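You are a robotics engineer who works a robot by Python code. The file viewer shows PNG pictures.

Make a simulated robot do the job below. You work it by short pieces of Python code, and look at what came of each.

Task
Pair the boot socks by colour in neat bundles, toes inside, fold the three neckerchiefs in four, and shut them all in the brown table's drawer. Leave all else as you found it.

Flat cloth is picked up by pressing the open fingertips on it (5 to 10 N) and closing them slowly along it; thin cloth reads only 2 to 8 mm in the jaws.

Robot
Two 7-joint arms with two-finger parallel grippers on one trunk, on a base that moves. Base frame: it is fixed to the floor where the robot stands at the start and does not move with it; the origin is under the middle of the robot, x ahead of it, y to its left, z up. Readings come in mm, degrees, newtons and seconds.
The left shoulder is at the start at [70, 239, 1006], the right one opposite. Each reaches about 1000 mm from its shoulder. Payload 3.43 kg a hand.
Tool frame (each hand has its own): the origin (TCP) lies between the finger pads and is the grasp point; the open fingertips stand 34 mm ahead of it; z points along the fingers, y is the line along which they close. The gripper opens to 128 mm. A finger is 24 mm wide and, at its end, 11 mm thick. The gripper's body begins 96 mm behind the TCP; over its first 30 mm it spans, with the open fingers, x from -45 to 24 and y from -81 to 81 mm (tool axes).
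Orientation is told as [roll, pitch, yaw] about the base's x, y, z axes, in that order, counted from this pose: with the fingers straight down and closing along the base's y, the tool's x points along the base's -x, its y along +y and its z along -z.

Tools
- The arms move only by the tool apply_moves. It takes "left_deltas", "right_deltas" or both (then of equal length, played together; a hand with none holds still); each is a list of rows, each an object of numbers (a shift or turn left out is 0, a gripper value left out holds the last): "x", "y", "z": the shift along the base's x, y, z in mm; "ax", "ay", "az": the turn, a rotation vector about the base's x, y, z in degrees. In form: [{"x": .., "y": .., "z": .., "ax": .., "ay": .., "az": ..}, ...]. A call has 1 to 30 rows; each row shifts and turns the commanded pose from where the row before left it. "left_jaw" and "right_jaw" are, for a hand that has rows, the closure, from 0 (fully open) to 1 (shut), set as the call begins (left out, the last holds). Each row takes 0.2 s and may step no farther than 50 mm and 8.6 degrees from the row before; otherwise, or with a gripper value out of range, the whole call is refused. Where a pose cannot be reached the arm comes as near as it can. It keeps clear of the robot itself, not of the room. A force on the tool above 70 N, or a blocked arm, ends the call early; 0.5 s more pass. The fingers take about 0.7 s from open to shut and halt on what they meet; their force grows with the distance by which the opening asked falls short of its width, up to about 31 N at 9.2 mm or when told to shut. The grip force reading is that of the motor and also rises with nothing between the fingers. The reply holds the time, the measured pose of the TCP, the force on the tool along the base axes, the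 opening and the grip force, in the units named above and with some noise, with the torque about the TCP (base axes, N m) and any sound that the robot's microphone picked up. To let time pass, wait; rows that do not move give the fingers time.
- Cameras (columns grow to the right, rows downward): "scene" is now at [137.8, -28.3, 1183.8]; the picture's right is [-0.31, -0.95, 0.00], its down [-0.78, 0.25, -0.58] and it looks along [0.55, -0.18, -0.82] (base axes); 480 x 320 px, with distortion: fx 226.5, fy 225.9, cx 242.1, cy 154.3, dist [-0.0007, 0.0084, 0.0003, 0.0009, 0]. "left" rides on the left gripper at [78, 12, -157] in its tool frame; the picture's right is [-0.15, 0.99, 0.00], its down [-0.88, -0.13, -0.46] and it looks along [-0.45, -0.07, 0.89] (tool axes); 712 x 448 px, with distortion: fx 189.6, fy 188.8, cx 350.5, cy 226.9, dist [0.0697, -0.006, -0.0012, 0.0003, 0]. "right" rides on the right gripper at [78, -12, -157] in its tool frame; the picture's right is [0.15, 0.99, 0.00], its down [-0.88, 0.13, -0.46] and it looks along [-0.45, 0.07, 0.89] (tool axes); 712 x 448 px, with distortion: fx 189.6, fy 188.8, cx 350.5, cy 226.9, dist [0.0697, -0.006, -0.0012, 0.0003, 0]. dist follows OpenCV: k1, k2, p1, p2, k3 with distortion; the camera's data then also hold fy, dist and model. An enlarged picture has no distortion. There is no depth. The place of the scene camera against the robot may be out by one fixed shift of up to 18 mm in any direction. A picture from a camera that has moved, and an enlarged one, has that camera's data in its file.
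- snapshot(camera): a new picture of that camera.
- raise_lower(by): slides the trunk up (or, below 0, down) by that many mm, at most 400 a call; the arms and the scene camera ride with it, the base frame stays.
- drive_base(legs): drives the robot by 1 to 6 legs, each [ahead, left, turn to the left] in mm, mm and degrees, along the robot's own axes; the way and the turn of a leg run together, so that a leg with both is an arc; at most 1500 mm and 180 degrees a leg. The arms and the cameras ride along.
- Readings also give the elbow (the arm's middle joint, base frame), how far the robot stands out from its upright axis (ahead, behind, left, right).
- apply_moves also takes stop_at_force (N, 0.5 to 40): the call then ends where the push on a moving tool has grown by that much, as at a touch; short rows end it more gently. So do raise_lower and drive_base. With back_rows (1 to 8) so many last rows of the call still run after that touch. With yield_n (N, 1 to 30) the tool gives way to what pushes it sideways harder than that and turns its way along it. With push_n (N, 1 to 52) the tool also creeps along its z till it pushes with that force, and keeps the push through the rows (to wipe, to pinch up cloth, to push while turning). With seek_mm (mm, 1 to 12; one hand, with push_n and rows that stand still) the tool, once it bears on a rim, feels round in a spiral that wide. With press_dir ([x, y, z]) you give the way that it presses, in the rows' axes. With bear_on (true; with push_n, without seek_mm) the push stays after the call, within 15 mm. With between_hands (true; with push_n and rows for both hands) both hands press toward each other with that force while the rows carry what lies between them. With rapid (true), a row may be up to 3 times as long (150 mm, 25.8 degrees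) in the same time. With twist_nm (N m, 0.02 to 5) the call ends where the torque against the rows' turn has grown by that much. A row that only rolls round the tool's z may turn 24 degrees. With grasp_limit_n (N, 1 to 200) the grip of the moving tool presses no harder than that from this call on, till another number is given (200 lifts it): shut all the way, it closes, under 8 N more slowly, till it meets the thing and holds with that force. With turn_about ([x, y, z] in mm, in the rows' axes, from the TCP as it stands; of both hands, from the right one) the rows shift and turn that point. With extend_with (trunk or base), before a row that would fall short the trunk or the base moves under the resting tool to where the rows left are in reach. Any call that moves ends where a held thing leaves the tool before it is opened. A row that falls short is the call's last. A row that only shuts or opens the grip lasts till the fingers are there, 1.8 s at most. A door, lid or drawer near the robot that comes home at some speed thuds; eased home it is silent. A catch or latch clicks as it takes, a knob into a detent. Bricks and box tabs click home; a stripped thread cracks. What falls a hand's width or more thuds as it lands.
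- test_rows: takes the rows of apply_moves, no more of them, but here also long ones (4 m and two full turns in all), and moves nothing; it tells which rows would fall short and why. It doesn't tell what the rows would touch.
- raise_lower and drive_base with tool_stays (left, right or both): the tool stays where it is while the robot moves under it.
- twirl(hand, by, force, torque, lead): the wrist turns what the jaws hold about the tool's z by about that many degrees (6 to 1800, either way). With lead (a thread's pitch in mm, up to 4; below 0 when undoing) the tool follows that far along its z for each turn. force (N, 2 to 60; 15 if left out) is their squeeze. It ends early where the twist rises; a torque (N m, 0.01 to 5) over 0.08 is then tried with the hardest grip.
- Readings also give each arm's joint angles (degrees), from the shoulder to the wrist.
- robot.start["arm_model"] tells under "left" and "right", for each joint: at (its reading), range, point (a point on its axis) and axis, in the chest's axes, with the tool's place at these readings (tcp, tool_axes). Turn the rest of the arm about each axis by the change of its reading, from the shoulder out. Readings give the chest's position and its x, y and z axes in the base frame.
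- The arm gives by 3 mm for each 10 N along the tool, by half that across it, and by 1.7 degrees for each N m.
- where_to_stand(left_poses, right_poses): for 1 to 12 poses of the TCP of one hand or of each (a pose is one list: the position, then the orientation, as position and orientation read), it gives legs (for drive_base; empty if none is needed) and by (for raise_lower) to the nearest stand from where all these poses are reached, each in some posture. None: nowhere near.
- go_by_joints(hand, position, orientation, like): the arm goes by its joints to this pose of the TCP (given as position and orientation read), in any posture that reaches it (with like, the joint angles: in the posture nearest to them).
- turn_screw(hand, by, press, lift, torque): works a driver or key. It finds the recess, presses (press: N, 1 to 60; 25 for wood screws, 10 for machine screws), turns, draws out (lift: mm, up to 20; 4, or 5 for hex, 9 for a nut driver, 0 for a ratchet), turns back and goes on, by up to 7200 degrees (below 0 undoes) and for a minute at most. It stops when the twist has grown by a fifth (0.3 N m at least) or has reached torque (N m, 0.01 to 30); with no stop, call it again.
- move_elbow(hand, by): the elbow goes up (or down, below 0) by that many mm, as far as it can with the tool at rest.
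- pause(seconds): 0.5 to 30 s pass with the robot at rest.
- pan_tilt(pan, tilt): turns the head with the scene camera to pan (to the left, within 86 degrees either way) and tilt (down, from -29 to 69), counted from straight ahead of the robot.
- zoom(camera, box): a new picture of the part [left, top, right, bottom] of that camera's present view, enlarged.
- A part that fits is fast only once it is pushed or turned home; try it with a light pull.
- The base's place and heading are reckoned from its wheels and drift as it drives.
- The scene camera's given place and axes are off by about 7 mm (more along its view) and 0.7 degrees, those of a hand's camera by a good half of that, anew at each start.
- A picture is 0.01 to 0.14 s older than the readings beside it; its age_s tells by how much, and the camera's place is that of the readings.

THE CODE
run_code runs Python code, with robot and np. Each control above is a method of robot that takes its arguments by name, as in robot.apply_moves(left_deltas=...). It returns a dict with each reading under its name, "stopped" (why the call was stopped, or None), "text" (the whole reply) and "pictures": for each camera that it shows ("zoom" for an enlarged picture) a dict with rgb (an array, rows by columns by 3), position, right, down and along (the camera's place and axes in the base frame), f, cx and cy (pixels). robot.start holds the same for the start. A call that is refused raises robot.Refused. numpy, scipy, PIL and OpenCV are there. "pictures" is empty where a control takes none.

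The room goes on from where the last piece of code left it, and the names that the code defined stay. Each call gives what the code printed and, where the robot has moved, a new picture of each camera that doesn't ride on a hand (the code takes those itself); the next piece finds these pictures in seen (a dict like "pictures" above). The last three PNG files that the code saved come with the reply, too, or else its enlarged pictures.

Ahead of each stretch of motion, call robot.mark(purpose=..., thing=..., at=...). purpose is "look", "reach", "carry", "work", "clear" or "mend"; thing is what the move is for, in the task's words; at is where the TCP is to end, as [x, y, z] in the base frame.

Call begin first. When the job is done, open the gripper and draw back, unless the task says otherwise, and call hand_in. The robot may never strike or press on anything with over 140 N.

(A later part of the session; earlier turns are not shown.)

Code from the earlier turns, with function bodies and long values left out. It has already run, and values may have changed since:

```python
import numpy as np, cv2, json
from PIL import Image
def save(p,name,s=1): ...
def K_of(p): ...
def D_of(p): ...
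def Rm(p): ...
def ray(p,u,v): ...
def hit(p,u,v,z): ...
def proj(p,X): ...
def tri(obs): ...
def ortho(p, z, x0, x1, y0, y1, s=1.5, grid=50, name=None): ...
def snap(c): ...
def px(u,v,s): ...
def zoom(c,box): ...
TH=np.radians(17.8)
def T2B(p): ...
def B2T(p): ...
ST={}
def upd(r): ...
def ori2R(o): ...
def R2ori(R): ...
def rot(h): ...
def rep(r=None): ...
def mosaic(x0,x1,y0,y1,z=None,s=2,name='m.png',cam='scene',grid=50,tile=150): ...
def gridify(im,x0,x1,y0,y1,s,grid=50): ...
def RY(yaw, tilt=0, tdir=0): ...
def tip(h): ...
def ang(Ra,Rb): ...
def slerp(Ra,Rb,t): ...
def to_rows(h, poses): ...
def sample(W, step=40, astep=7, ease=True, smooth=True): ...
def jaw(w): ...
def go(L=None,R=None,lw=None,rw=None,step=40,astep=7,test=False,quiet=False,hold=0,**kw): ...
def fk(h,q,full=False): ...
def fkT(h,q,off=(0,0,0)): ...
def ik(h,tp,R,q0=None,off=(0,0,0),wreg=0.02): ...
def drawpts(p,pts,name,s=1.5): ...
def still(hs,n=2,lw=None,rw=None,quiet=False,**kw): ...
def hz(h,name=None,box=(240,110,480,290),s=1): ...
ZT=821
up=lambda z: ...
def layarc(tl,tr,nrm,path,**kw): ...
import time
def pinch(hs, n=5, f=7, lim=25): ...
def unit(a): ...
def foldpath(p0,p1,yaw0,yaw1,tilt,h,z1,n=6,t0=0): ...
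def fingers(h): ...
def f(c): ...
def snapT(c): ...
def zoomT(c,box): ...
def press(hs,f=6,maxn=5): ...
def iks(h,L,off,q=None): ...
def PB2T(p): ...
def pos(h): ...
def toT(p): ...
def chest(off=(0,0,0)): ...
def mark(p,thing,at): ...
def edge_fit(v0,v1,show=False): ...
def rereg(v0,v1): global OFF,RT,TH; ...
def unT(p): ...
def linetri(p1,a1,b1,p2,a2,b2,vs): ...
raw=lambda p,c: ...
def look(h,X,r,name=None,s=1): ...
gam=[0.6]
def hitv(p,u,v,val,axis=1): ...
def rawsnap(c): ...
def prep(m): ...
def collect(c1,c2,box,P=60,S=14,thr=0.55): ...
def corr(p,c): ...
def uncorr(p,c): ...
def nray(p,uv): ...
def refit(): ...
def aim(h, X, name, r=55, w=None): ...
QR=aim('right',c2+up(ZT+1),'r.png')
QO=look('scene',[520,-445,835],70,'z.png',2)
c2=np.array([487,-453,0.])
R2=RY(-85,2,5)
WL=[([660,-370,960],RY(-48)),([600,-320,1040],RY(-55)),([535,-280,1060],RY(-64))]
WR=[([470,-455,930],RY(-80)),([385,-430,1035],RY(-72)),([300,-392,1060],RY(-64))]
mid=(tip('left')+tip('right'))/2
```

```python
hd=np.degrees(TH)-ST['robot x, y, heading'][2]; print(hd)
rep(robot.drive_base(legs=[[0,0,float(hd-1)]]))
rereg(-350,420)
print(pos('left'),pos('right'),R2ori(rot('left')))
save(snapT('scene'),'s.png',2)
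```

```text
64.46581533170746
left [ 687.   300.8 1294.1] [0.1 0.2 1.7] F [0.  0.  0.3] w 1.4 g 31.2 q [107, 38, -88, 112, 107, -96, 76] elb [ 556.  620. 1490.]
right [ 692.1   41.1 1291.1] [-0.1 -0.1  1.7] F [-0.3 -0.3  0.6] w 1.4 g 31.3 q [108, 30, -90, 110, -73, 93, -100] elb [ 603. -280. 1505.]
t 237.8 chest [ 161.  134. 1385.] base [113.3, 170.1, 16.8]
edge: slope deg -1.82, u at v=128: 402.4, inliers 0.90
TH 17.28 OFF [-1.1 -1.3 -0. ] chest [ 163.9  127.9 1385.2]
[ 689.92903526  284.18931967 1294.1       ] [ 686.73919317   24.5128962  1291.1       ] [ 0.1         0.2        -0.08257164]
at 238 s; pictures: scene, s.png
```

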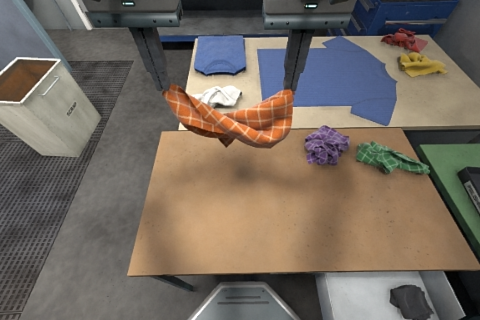

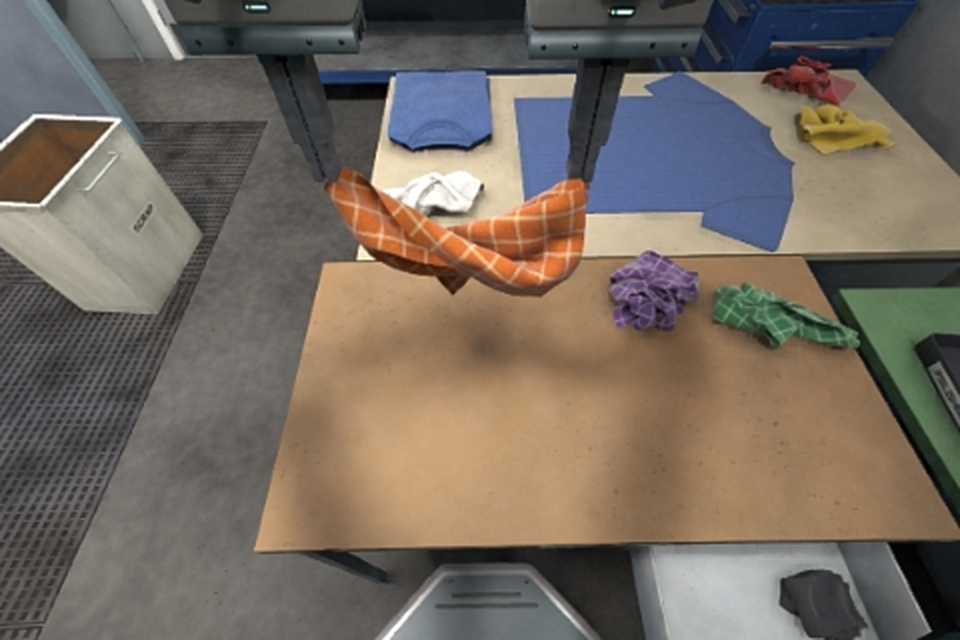

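```python
mark('work','orange neckerchief',[690,230,1375])
go(L=[([690,250,1345],RY(0))],R=[([688,10,1200],RY(0))],step=35,quiet=True)
go(R=[([686,-5,1200],None)],rw=40,hold=2,quiet=True)
go(R=[([660,-90,1120],RY(0,20,90))],step=30)
rep(robot.pause(seconds=1.5))
A=tip('left')
Q1=look('scene',A-up(250),230,'z.png',2.6);Q2=look('right',A-up(300),260,'r.png',1.6)
```

```text
> right joints allow a turn about the tool's z of: [290.0, -50.0]
left [ 689.4  249.7 1378.6] [ 0.2  0.2 -0.1] F [ 0.5 -0.6  0.2] w 1.4 g 30.8 q [113, 32, -84, 105, 114, -102, 77] elb [ 582.  564. 1537.]
right [ 659.5 -101.4 1151.7] [20.   0.2  0. ] F [-1.3 -0.4 -0.2] w 40.3 g 0.1 q [89, 59, -91, 122, -81, 72, -119] elb [ 472. -463. 1381.]
t 243.5 chest [ 164.  129. 1385.] base [113.3, 170.1, 16.8]
left [ 689.2  249.6 1378.7] [ 0.2  0.2 -0.1] F [ 0.5 -0.5  0.3] w 1.4 g 30.9 q [113, 32, -84, 105, 114, -102, 77] elb [ 582.  564. 1537.]
right [ 659.5 -101.3 1151.9] [20.   0.2  0. ] F [-1.3 -0.4  0. ] w 40.3 g 0.1 q [89, 59, -91, 122, -81, 72, -119] elb [ 472. -463. 1381.]
t 245.0 chest [ 164.  128. 1385.] base [113.3, 170.1, 16.8]
at 246 s; pictures: scene, z.png, r.png
```

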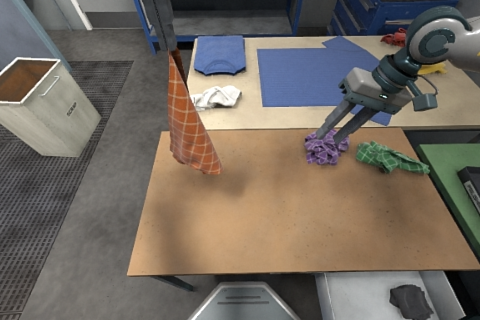

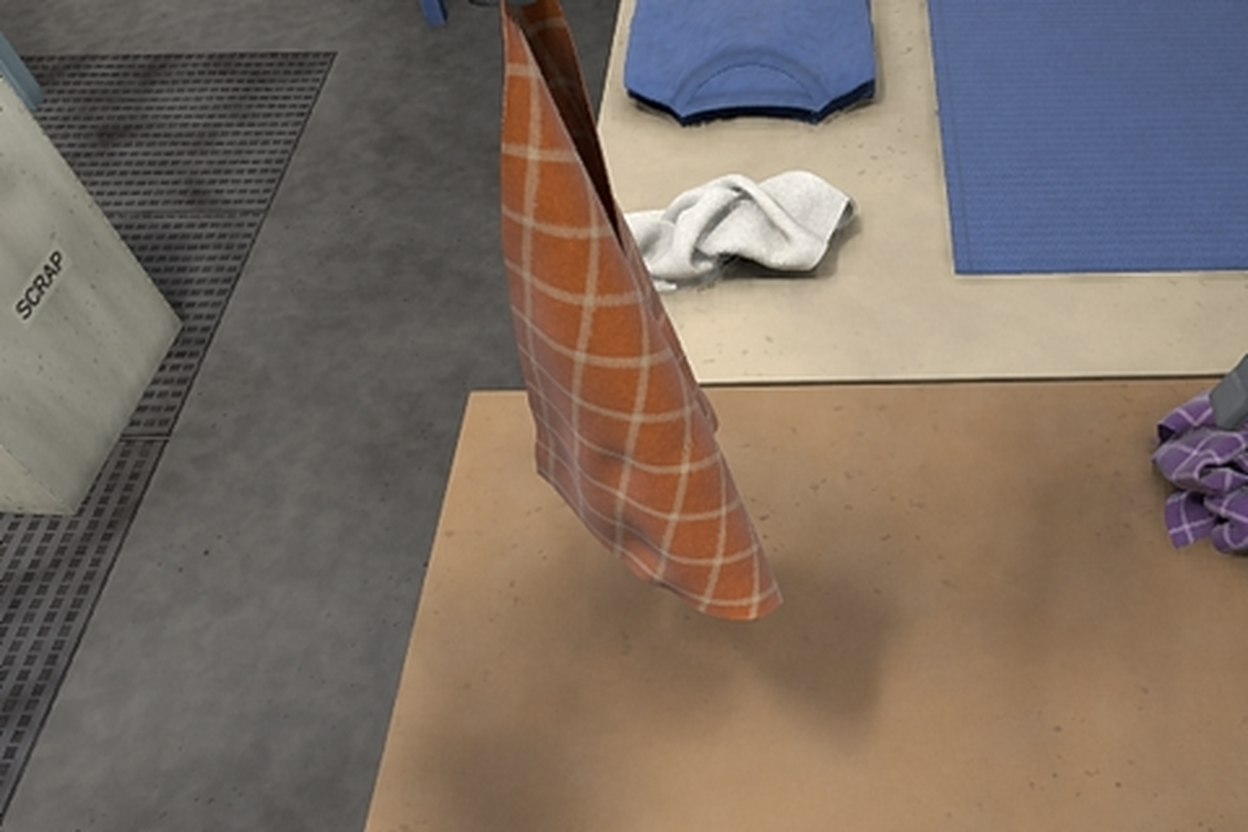

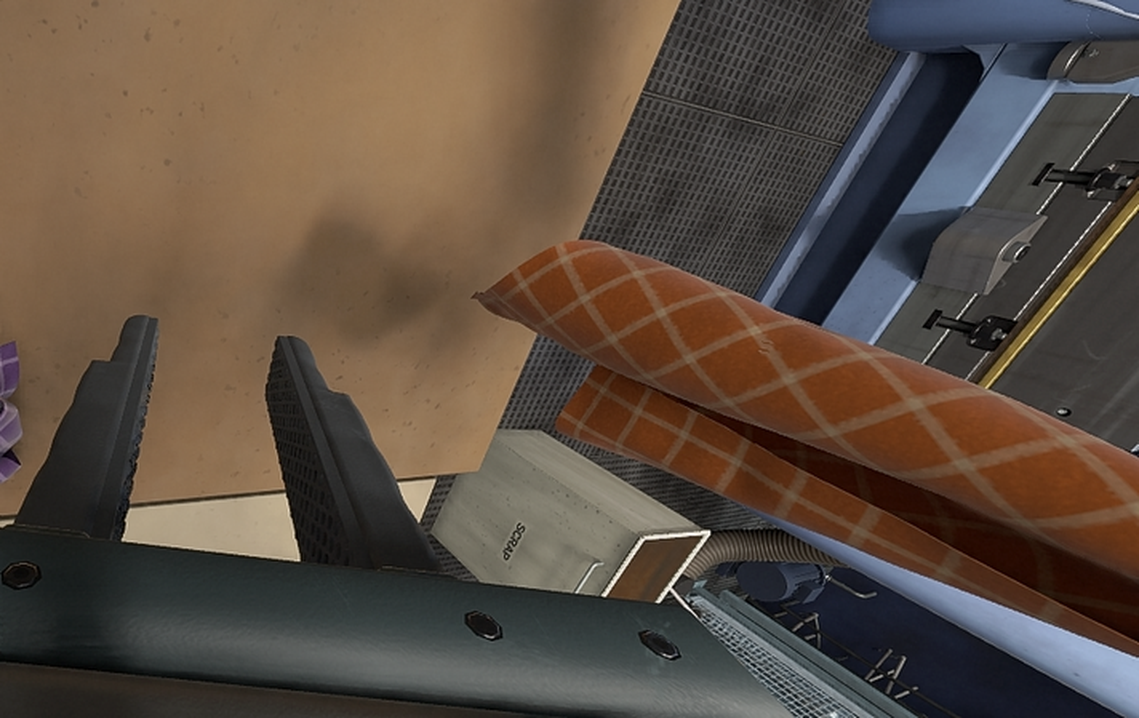

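```python
for nm,a,b in [('C',(783,600),(472,296)),('D',(718,428),(556,428))]:
    X,e=tri([(Q1,*px(*a,2.6)),(Q2,*px(*b,1.6))]); print(nm,X.round(1),np.round(e,1),'dist from A',np.linalg.norm(X-A).round(1))
D=X
d=ray(Q1,*px(538,472,2.6));o=Q1['position'];Ld=np.linalg.norm(D-A)
bq=d@(o-A);t=-bq+np.sqrt(bq*bq-((o-A)@(o-A)-Ld*Ld));print('B',(o+d*t).round())
Q3=look('scene',D,60,'z.png',2);Q4=look('right',D,70,'r.png',1.4);Q5=look('left',A-up(300),130,'l.png',1.4)
```

```text
C [660.9 174.2 965.6] [12.3 12.3] dist from A 387.6
D [ 731.9  208.1 1048.5] [9.3 9.3] dist from A 302.1
B [ 689.  310. 1049.]
at 250 s; pictures: z.png, r.png, l.png
```

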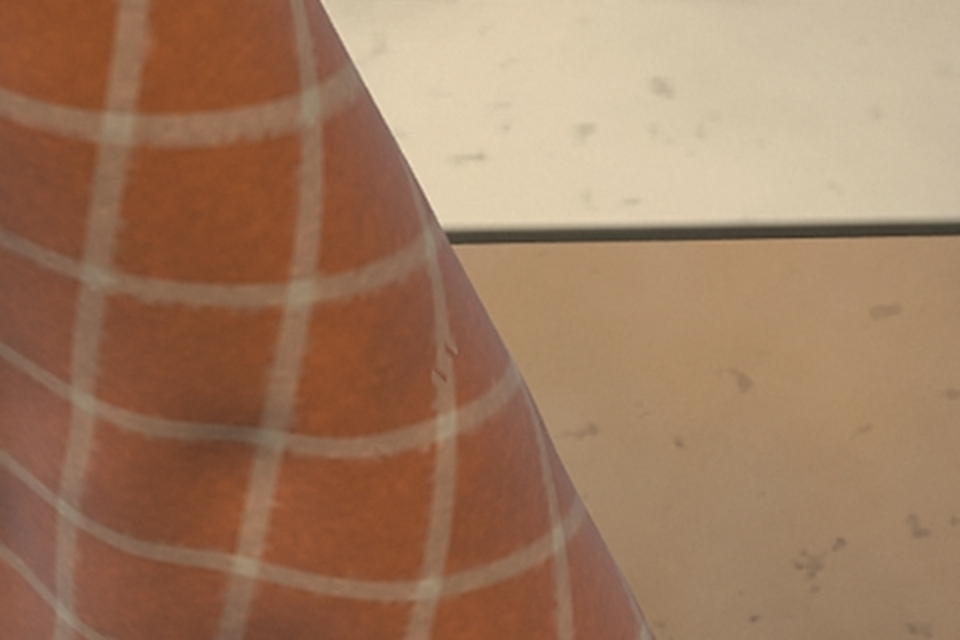

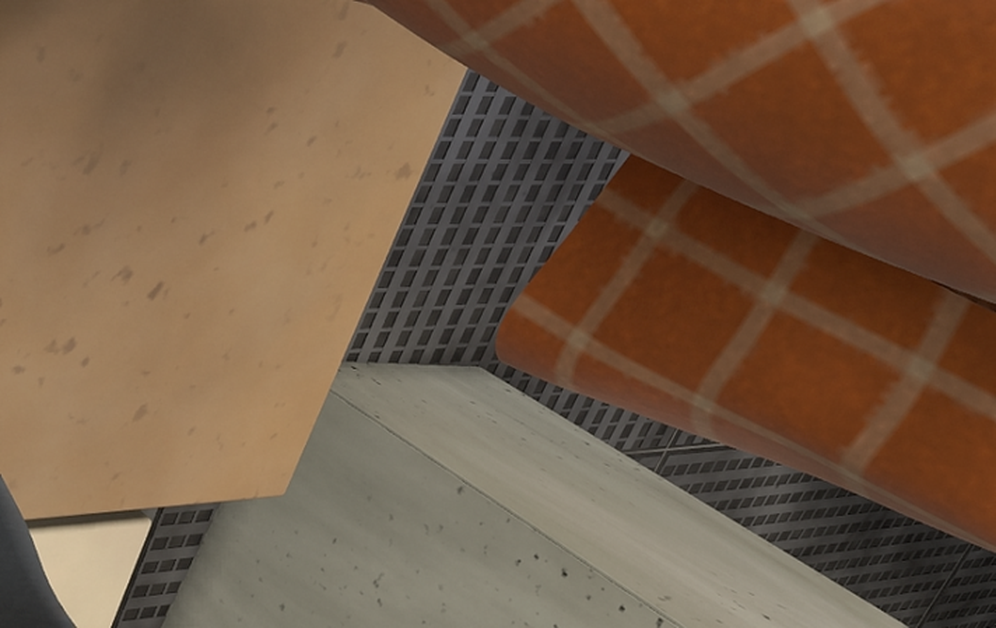

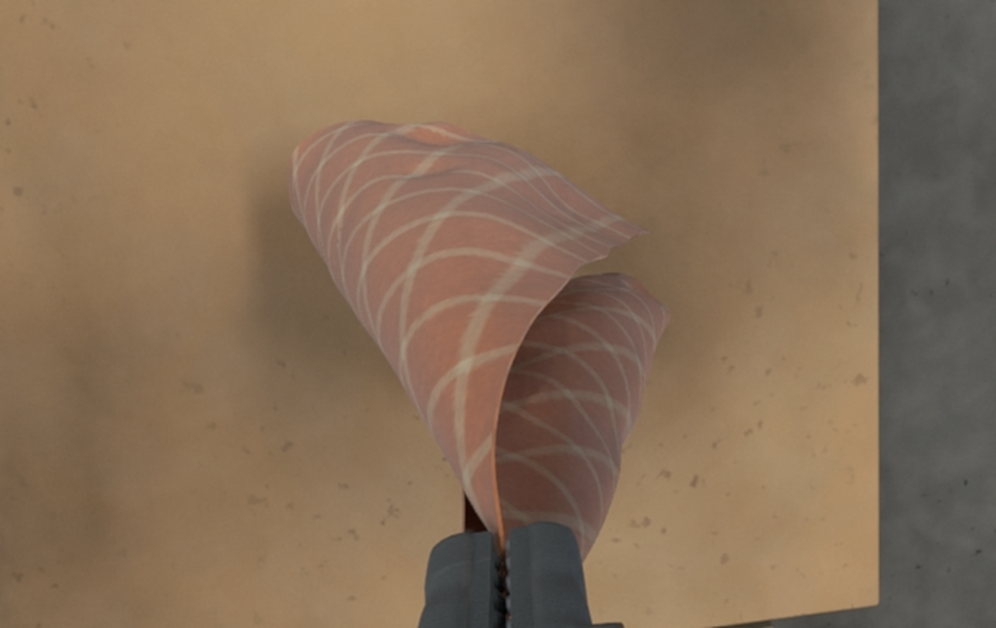

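```python
def motion(c='left'):
    a=snap(c)['rgb'].astype(int); robot.pause(seconds=0.5); b=snap(c)['rgb'].astype(int)
    d=cv2.GaussianBlur(np.abs(a-b).mean(2).astype(np.float32),(0,0),1.5); return int((d>8).sum())
print(motion())
Q1=look('scene',A-up(280),170,'z.png',2.4);Q2=look('right',A-up(300),170,'r.png',1.5);Q5=look('left',A-up(300),130,'l.png',1.4)
```

```text
22658
at 254 s; pictures: scene, z.png, r.png, l.png
```

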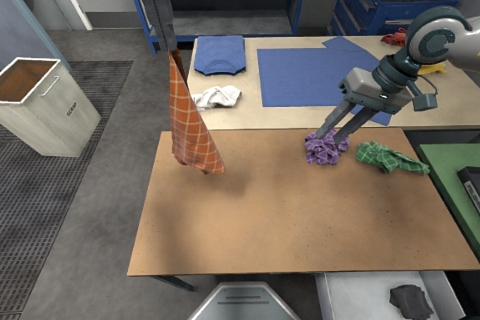

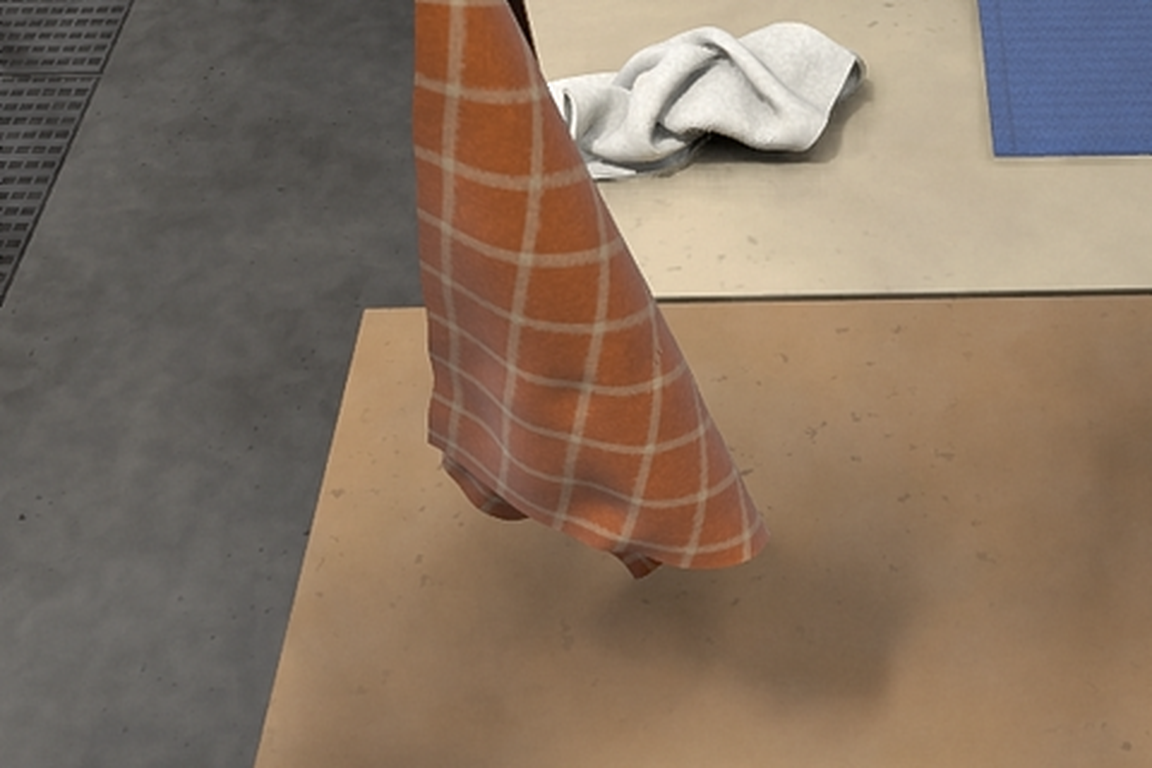

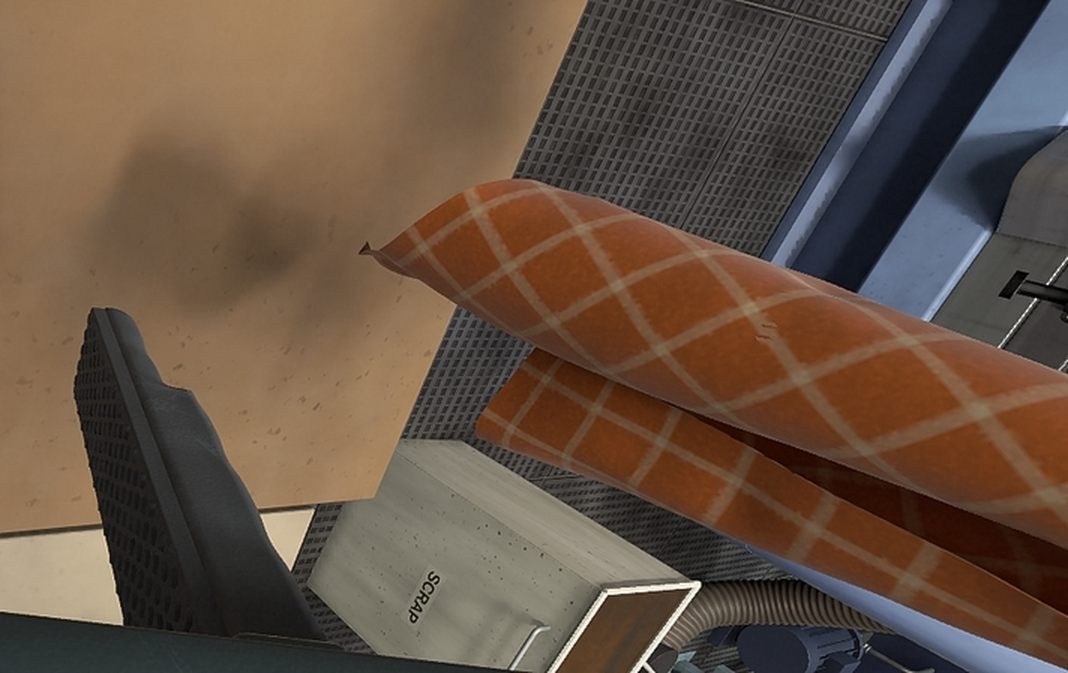

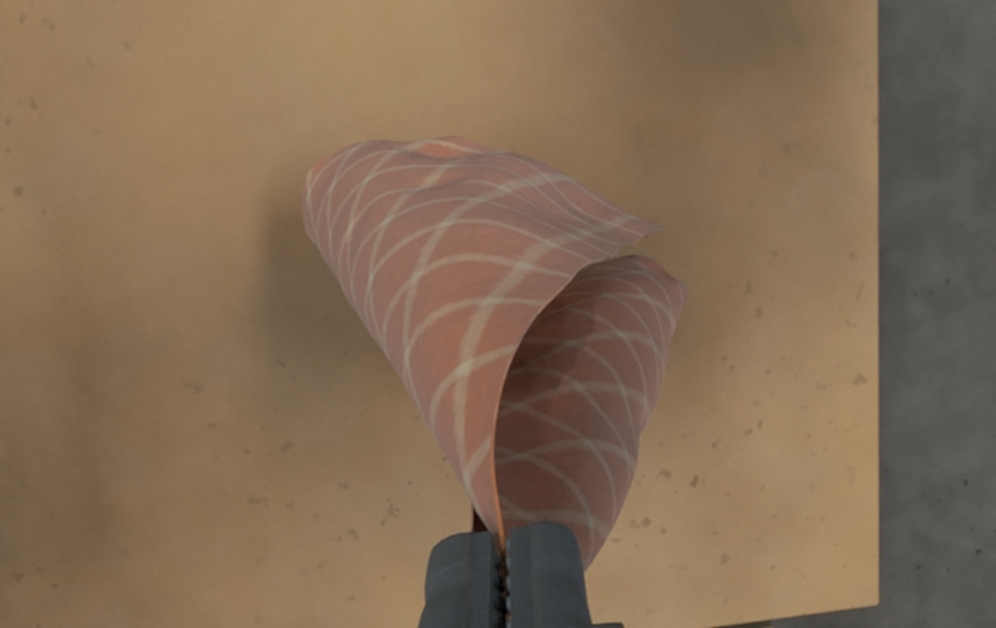

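```python
WL=[([700,235,1345],RY(-75)),([710,220,1345],RY(-150)),([710,220,1290],RY(-150))]
go(L=WL,test=True)
go(L=WL,step=15,astep=7)
upd(robot.pause(seconds=1.5))
A=tip('left')
Q1=look('scene',A-up(300),190,'z.png',2.4);Q2=look('right',A-up(320),190,'r.png',1.5);Q5=look('left',A-up(300),130,'l.png',1.4)
```

```text
24 rows: every row is in reach
  > left joints allow a turn about the tool's z of: [100.0, -280.0]
left [ 710.3  221.6 1323.3] [-1.000e-01 -1.000e-01 -1.498e+02] F [ 0.8 -0.7  0.3] w 1.4 g 31.1 q [108, 28, -86, 104, 108, -98, -72] elb [ 605.  542. 1505.]
right [ 659.5 -101.4 1151.9] [20.   0.2  0. ] F [-1.4  0.2 -0.1] w 40.3 g 0.0 q [89, 59, -91, 122, -81, 72, -119] elb [ 472. -463. 1381.]
t 260.7 chest [ 164.  128. 1384.] base [113.3, 170.1, 16.8]
at 263 s; pictures: scene, z.png, r.png, l.png
```

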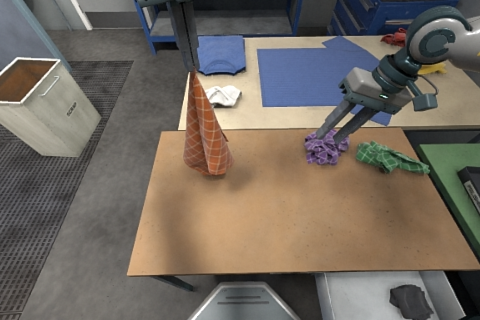

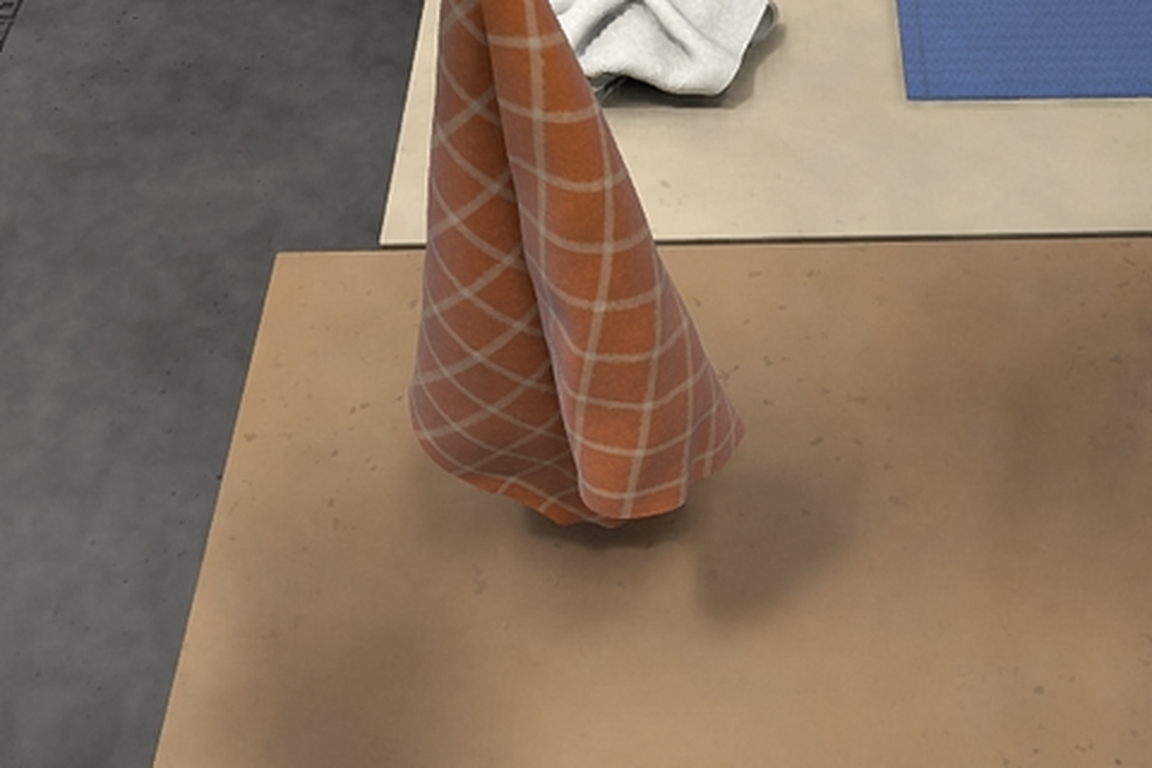

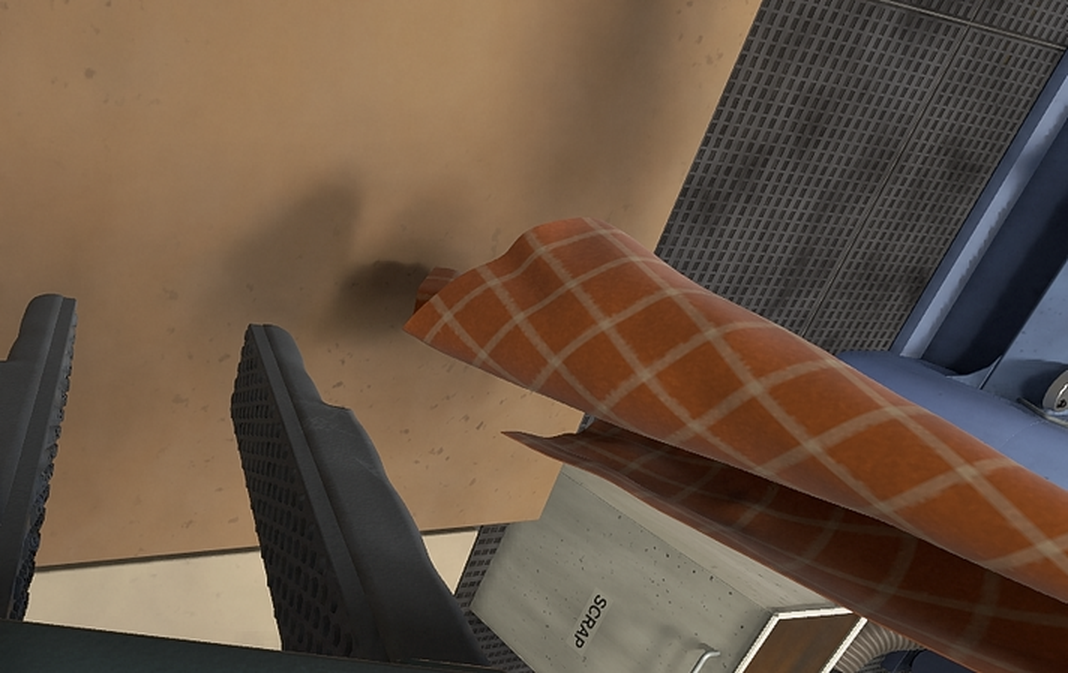

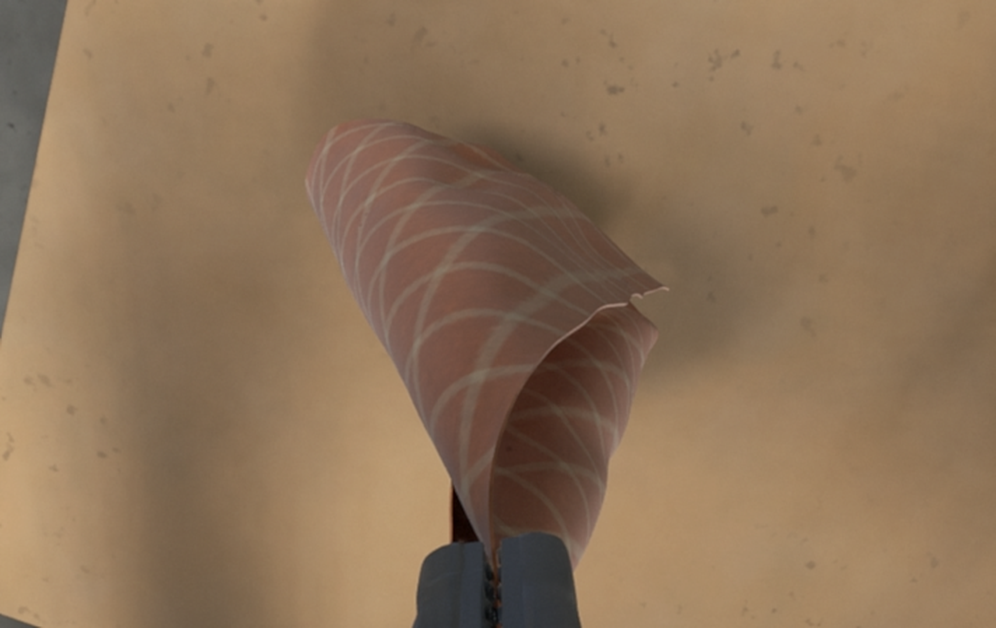

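```python
X,e=tri([(Q5,*px(668,289,1.4)),(Q2,*px(502,433,1.5))]);print(X.round(1),e,np.linalg.norm(X-A))
Bc=X
print(tri([(Q1,*px(565,526,2.4)),(Q2,*px(418,310,1.5))]))
ims=[]
for i in range(3):
    ims.append(np.concatenate([cv2.resize(look('left',Bc,60)['rgb'],(480,303)),cv2.resize(look('right',Bc,70)['rgb'],(480,303))],1)); time.sleep(0.3)
Image.fromarray(np.concatenate(ims,0)).save('a.png')
```

```text
[ 747.7  163.7 1006.1] [2.306441874771441, 2.306441874771334] 291.47273711398617
(array([747.14797025, 256.8496297 , 804.28647018]), [7.071115334978245, 7.0711153349785905])
at 263 s; pictures: a.png
```

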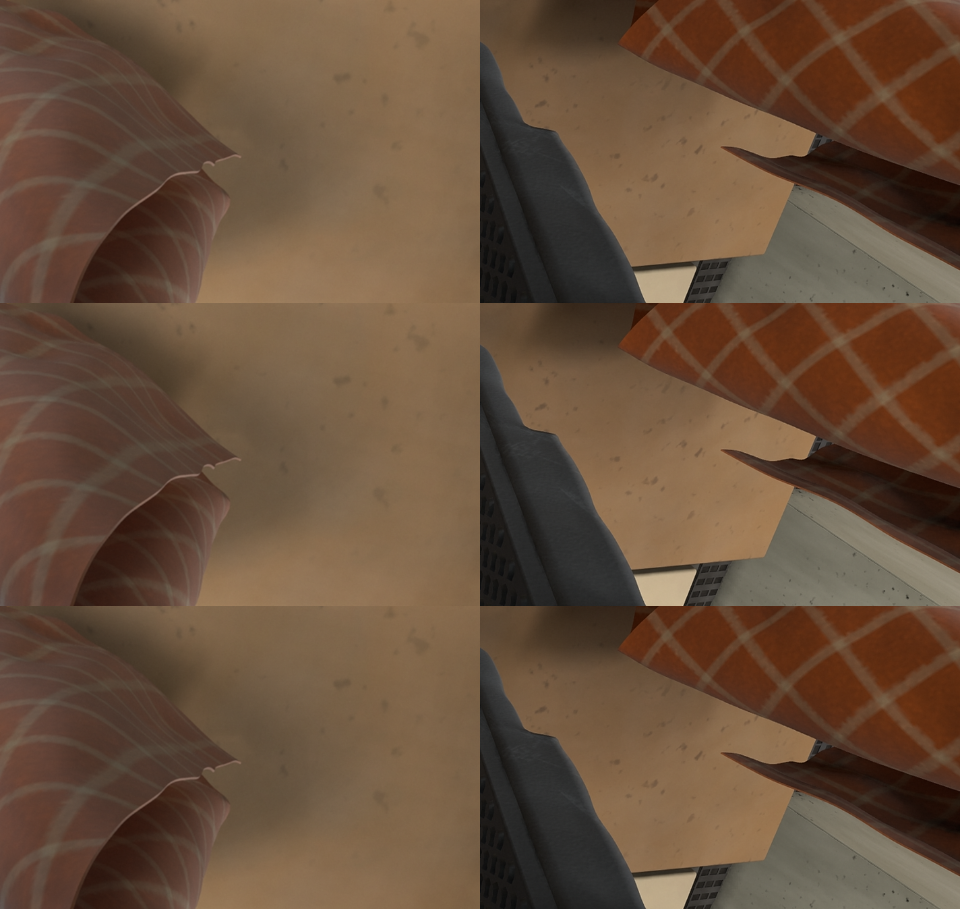

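```python
p2=hit(Q5,*px(600,225,1.4),Bc[2]-8);dd=p2-Bc;hd=np.degrees(np.arctan2(dd[1],dd[0]));print(p2,hd)
hd=72
RB=RY(hd-180,65,hd); g=Bc+unit(hd)*22+up(3)
mark('reach','side corner of the orange neckerchief',g-RB[:,2]*34)
WR=[([690,-20,1070],slerp(rot('right'),RB,.6)),(g-RB[:,2]*60,RB)]
go(R=WR+[(g,RB)],test=True)
go(R=WR,rw=30,step=35,astep=8)
QR=aim('right',g,'r.png',r=70);Q5=look('left',Bc,70,'l.png',1.4)
```

```text
[756.66655086 198.18177338 998.11099624] 75.43879065105712
19 rows: every row is in reach
  > right joints allow a turn about the tool's z of: [360.0, -150.0]
left [ 710.4  221.8 1323.5] [-1.000e-01 -1.000e-01 -1.498e+02] F [ 0.2 -0.7  0.2] w 1.4 g 30.9 q [108, 28, -86, 104, 108, -98, -72] elb [ 605.  542. 1505.]
right [ 728.7  103.6 1048.7] [  -0.3   65.  -108.3] F [-3.6 -1.3 -1. ] w 29.2 g 0.1 q [84, 40, -121, 111, -67, -7, -40] elb [ 566. -370. 1330.]
t 266.8 chest [ 165.  129. 1385.] base [113.3, 170.1, 16.7]
at 267 s; pictures: scene, r.png, l.png
```

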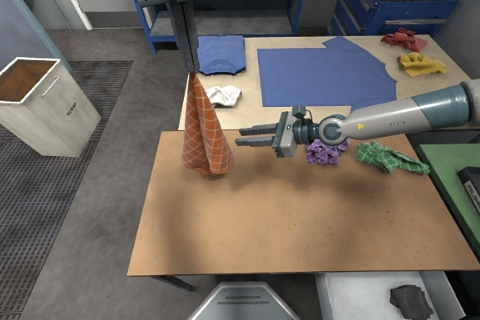

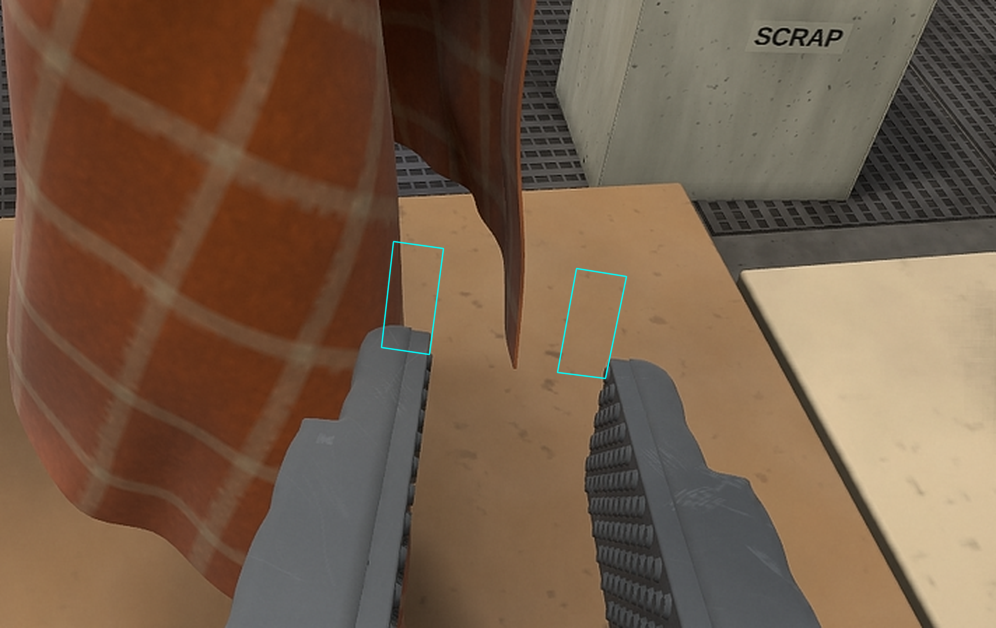

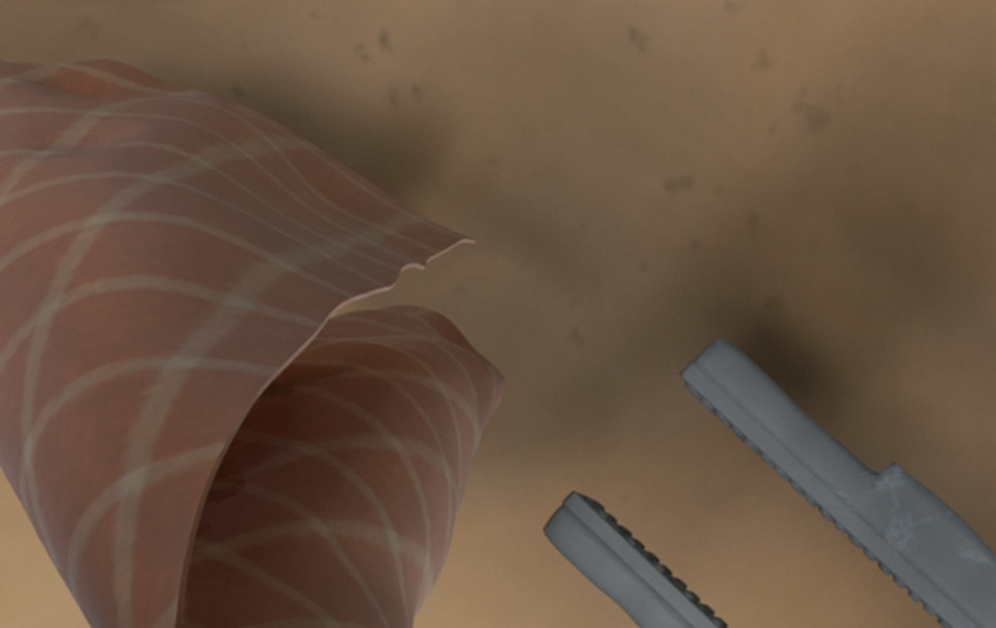

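```python
X,e=tri([(Q5,*px(474,242,1.4)),(QR,*px(515,369,1.4))]);print(X.round(1),e,np.linalg.norm(X-A))
Bc=X; g=Bc+unit(hd)*21+up(3)
go(R=[(g,RB)],step=22,quiet=True)
hz('right','r0.png',box=(270,140,440,260));look('left',Bc,70,'l.png',1.2)
still(['right'],2,rw=0,grasp_limit_n=200)
look('scene',Bc,70,'z.png',2);
```

```text
[757.7 176.6 998.7] [0.6501578924982875, 0.6501578924983062] 297.8736192115387
  > right joints allow a turn about the tool's z of: [360.0, -150.0]
left [ 710.7  222.3 1323.3] [-1.000e-01 -2.000e-01 -1.498e+02] F [ 0.1 -0.8  0.2] w 1.4 g 31.2 q [108, 28, -86, 104, 108, -98, -72] elb [ 605.  542. 1505.]
right [ 754.9  167.6 1015.4] [  -0.3   64.9 -108.3] F [-4.7 -0.7 -0.4] w 1.8 g 30.9 q [81, 30, -121, 102, -64, -10, -40] elb [ 603. -303. 1306.]
t 271.3 chest [ 165.  129. 1385.] base [113.3, 170.1, 16.8]
at 271 s; pictures: scene, r0.png, l.png, z.png
```

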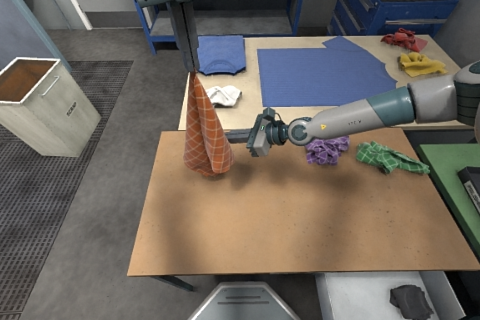

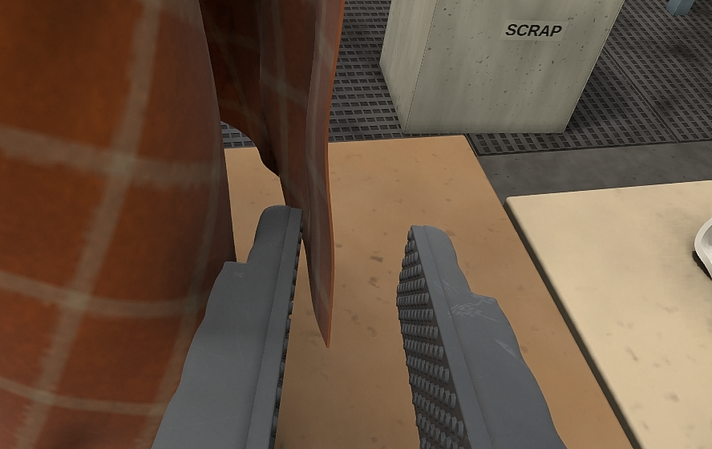

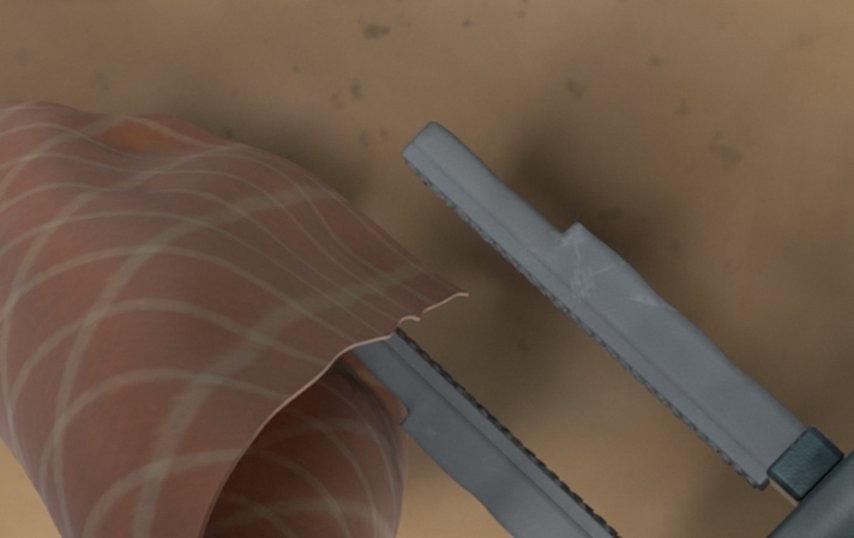

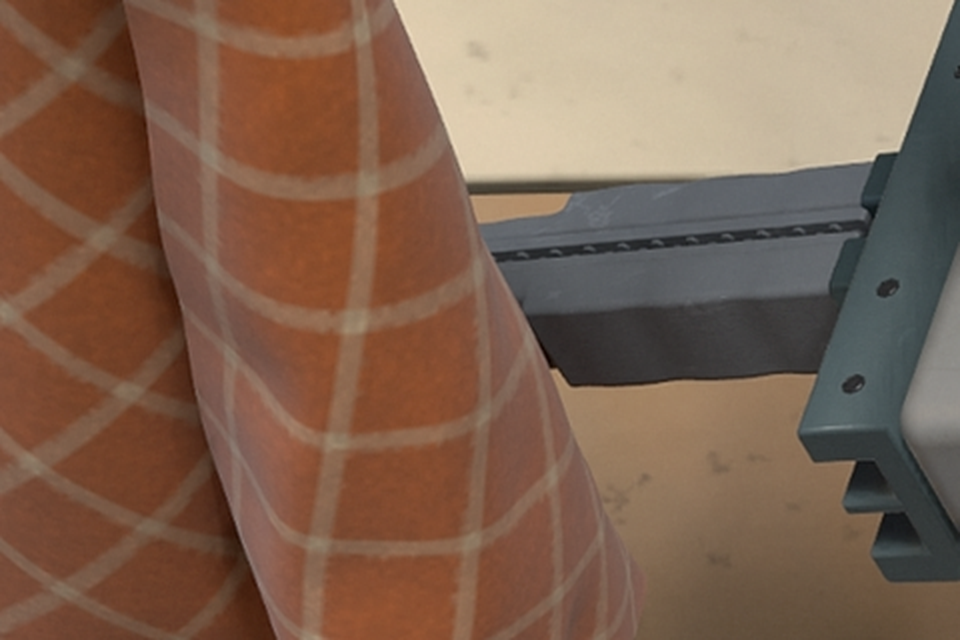

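```python
mark('work','orange neckerchief',[700,0,1225])
WL=[([708,240,1280],RY(-175,6,-90)),([704,270,1240],RY(-210,14,-90)),([700,290,1195],RY(-245,22,-90))]
WR=[([748,110,1040],RY(-102,55,78)),([722,25,1115],RY(-95,35,85)),([700,8,1195],RY(-90,12,90))]
for a,b in zip(WL,WR): print(np.linalg.norm(np.array(a[0])-b[0]))
r=go(L=WL,R=WR,test=True)
if 'every row' in r['text']:
    go(L=WL,R=WR,step=25,astep=7)
    upd(robot.pause(seconds=1.0))
    mid=(tip('left')+tip('right'))/2
    look('scene',mid-up(130),230,'z.png',2.4);save(snapT('left'),'l.png',1.5);save(snapT('right'),'r.png',1.5)
```

```text
275.86228448267445
275.63381505178205
282.0
15 rows: left hand would fall short: row 15 (row 15: joint 7 at its end (1 is at the shoulder); short by 4.0 mm and 3.0 degrees; another posture of the arm reaches the last pose; with extend_with the robot looks for a place from which the rows are in reach)
at 271 s; pictures: scene
```

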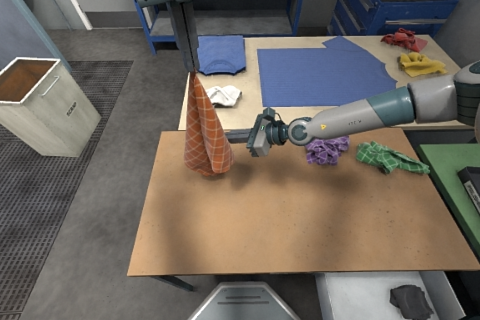

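```python
WL=[([708,240,1280],RY(-172,6,-90)),([704,270,1240],RY(-200,14,-90)),([700,290,1195],RY(-230,20,-90))]
r=go(L=WL,R=WR,test=True)
if 'every row' in r['text']:
    go(L=WL,R=WR,step=25,astep=7)
    upd(robot.pause(seconds=1.0))
    mid=(tip('left')+tip('right'))/2
    look('scene',mid-up(130),230,'z.png',2.4);save(snapT('left'),'l.png',1.5);save(snapT('right'),'r.png',1.5)
```

```text
13 rows: every row is in reach
  > left joints allow a turn about the tool's z of: [10.0, -340.0]
  > right joints allow a turn about the tool's z of: [210.0, -150.0]
left [ 699.4  300.5 1226.9] [ 13.2  15.2 132. ] F [ 1.6 -0.8  2.4] w 1.4 g 31.2 q [87, 50, -76, 116, 102, -83, -163] elb [ 535.  671. 1380.]
right [ 699.2    1.5 1228.4] [ -0.1  12.  -89.7] F [-1.2 -0.6  0. ] w 1.8 g 30.7 q [125, 33, -126, 114, -62, 55, -26] elb [ 543. -323. 1585.]
t 277.2 chest [ 165.  130. 1385.] base [113.3, 170.1, 16.8]
at 279 s; pictures: scene, z.png, l.png, r.png
```

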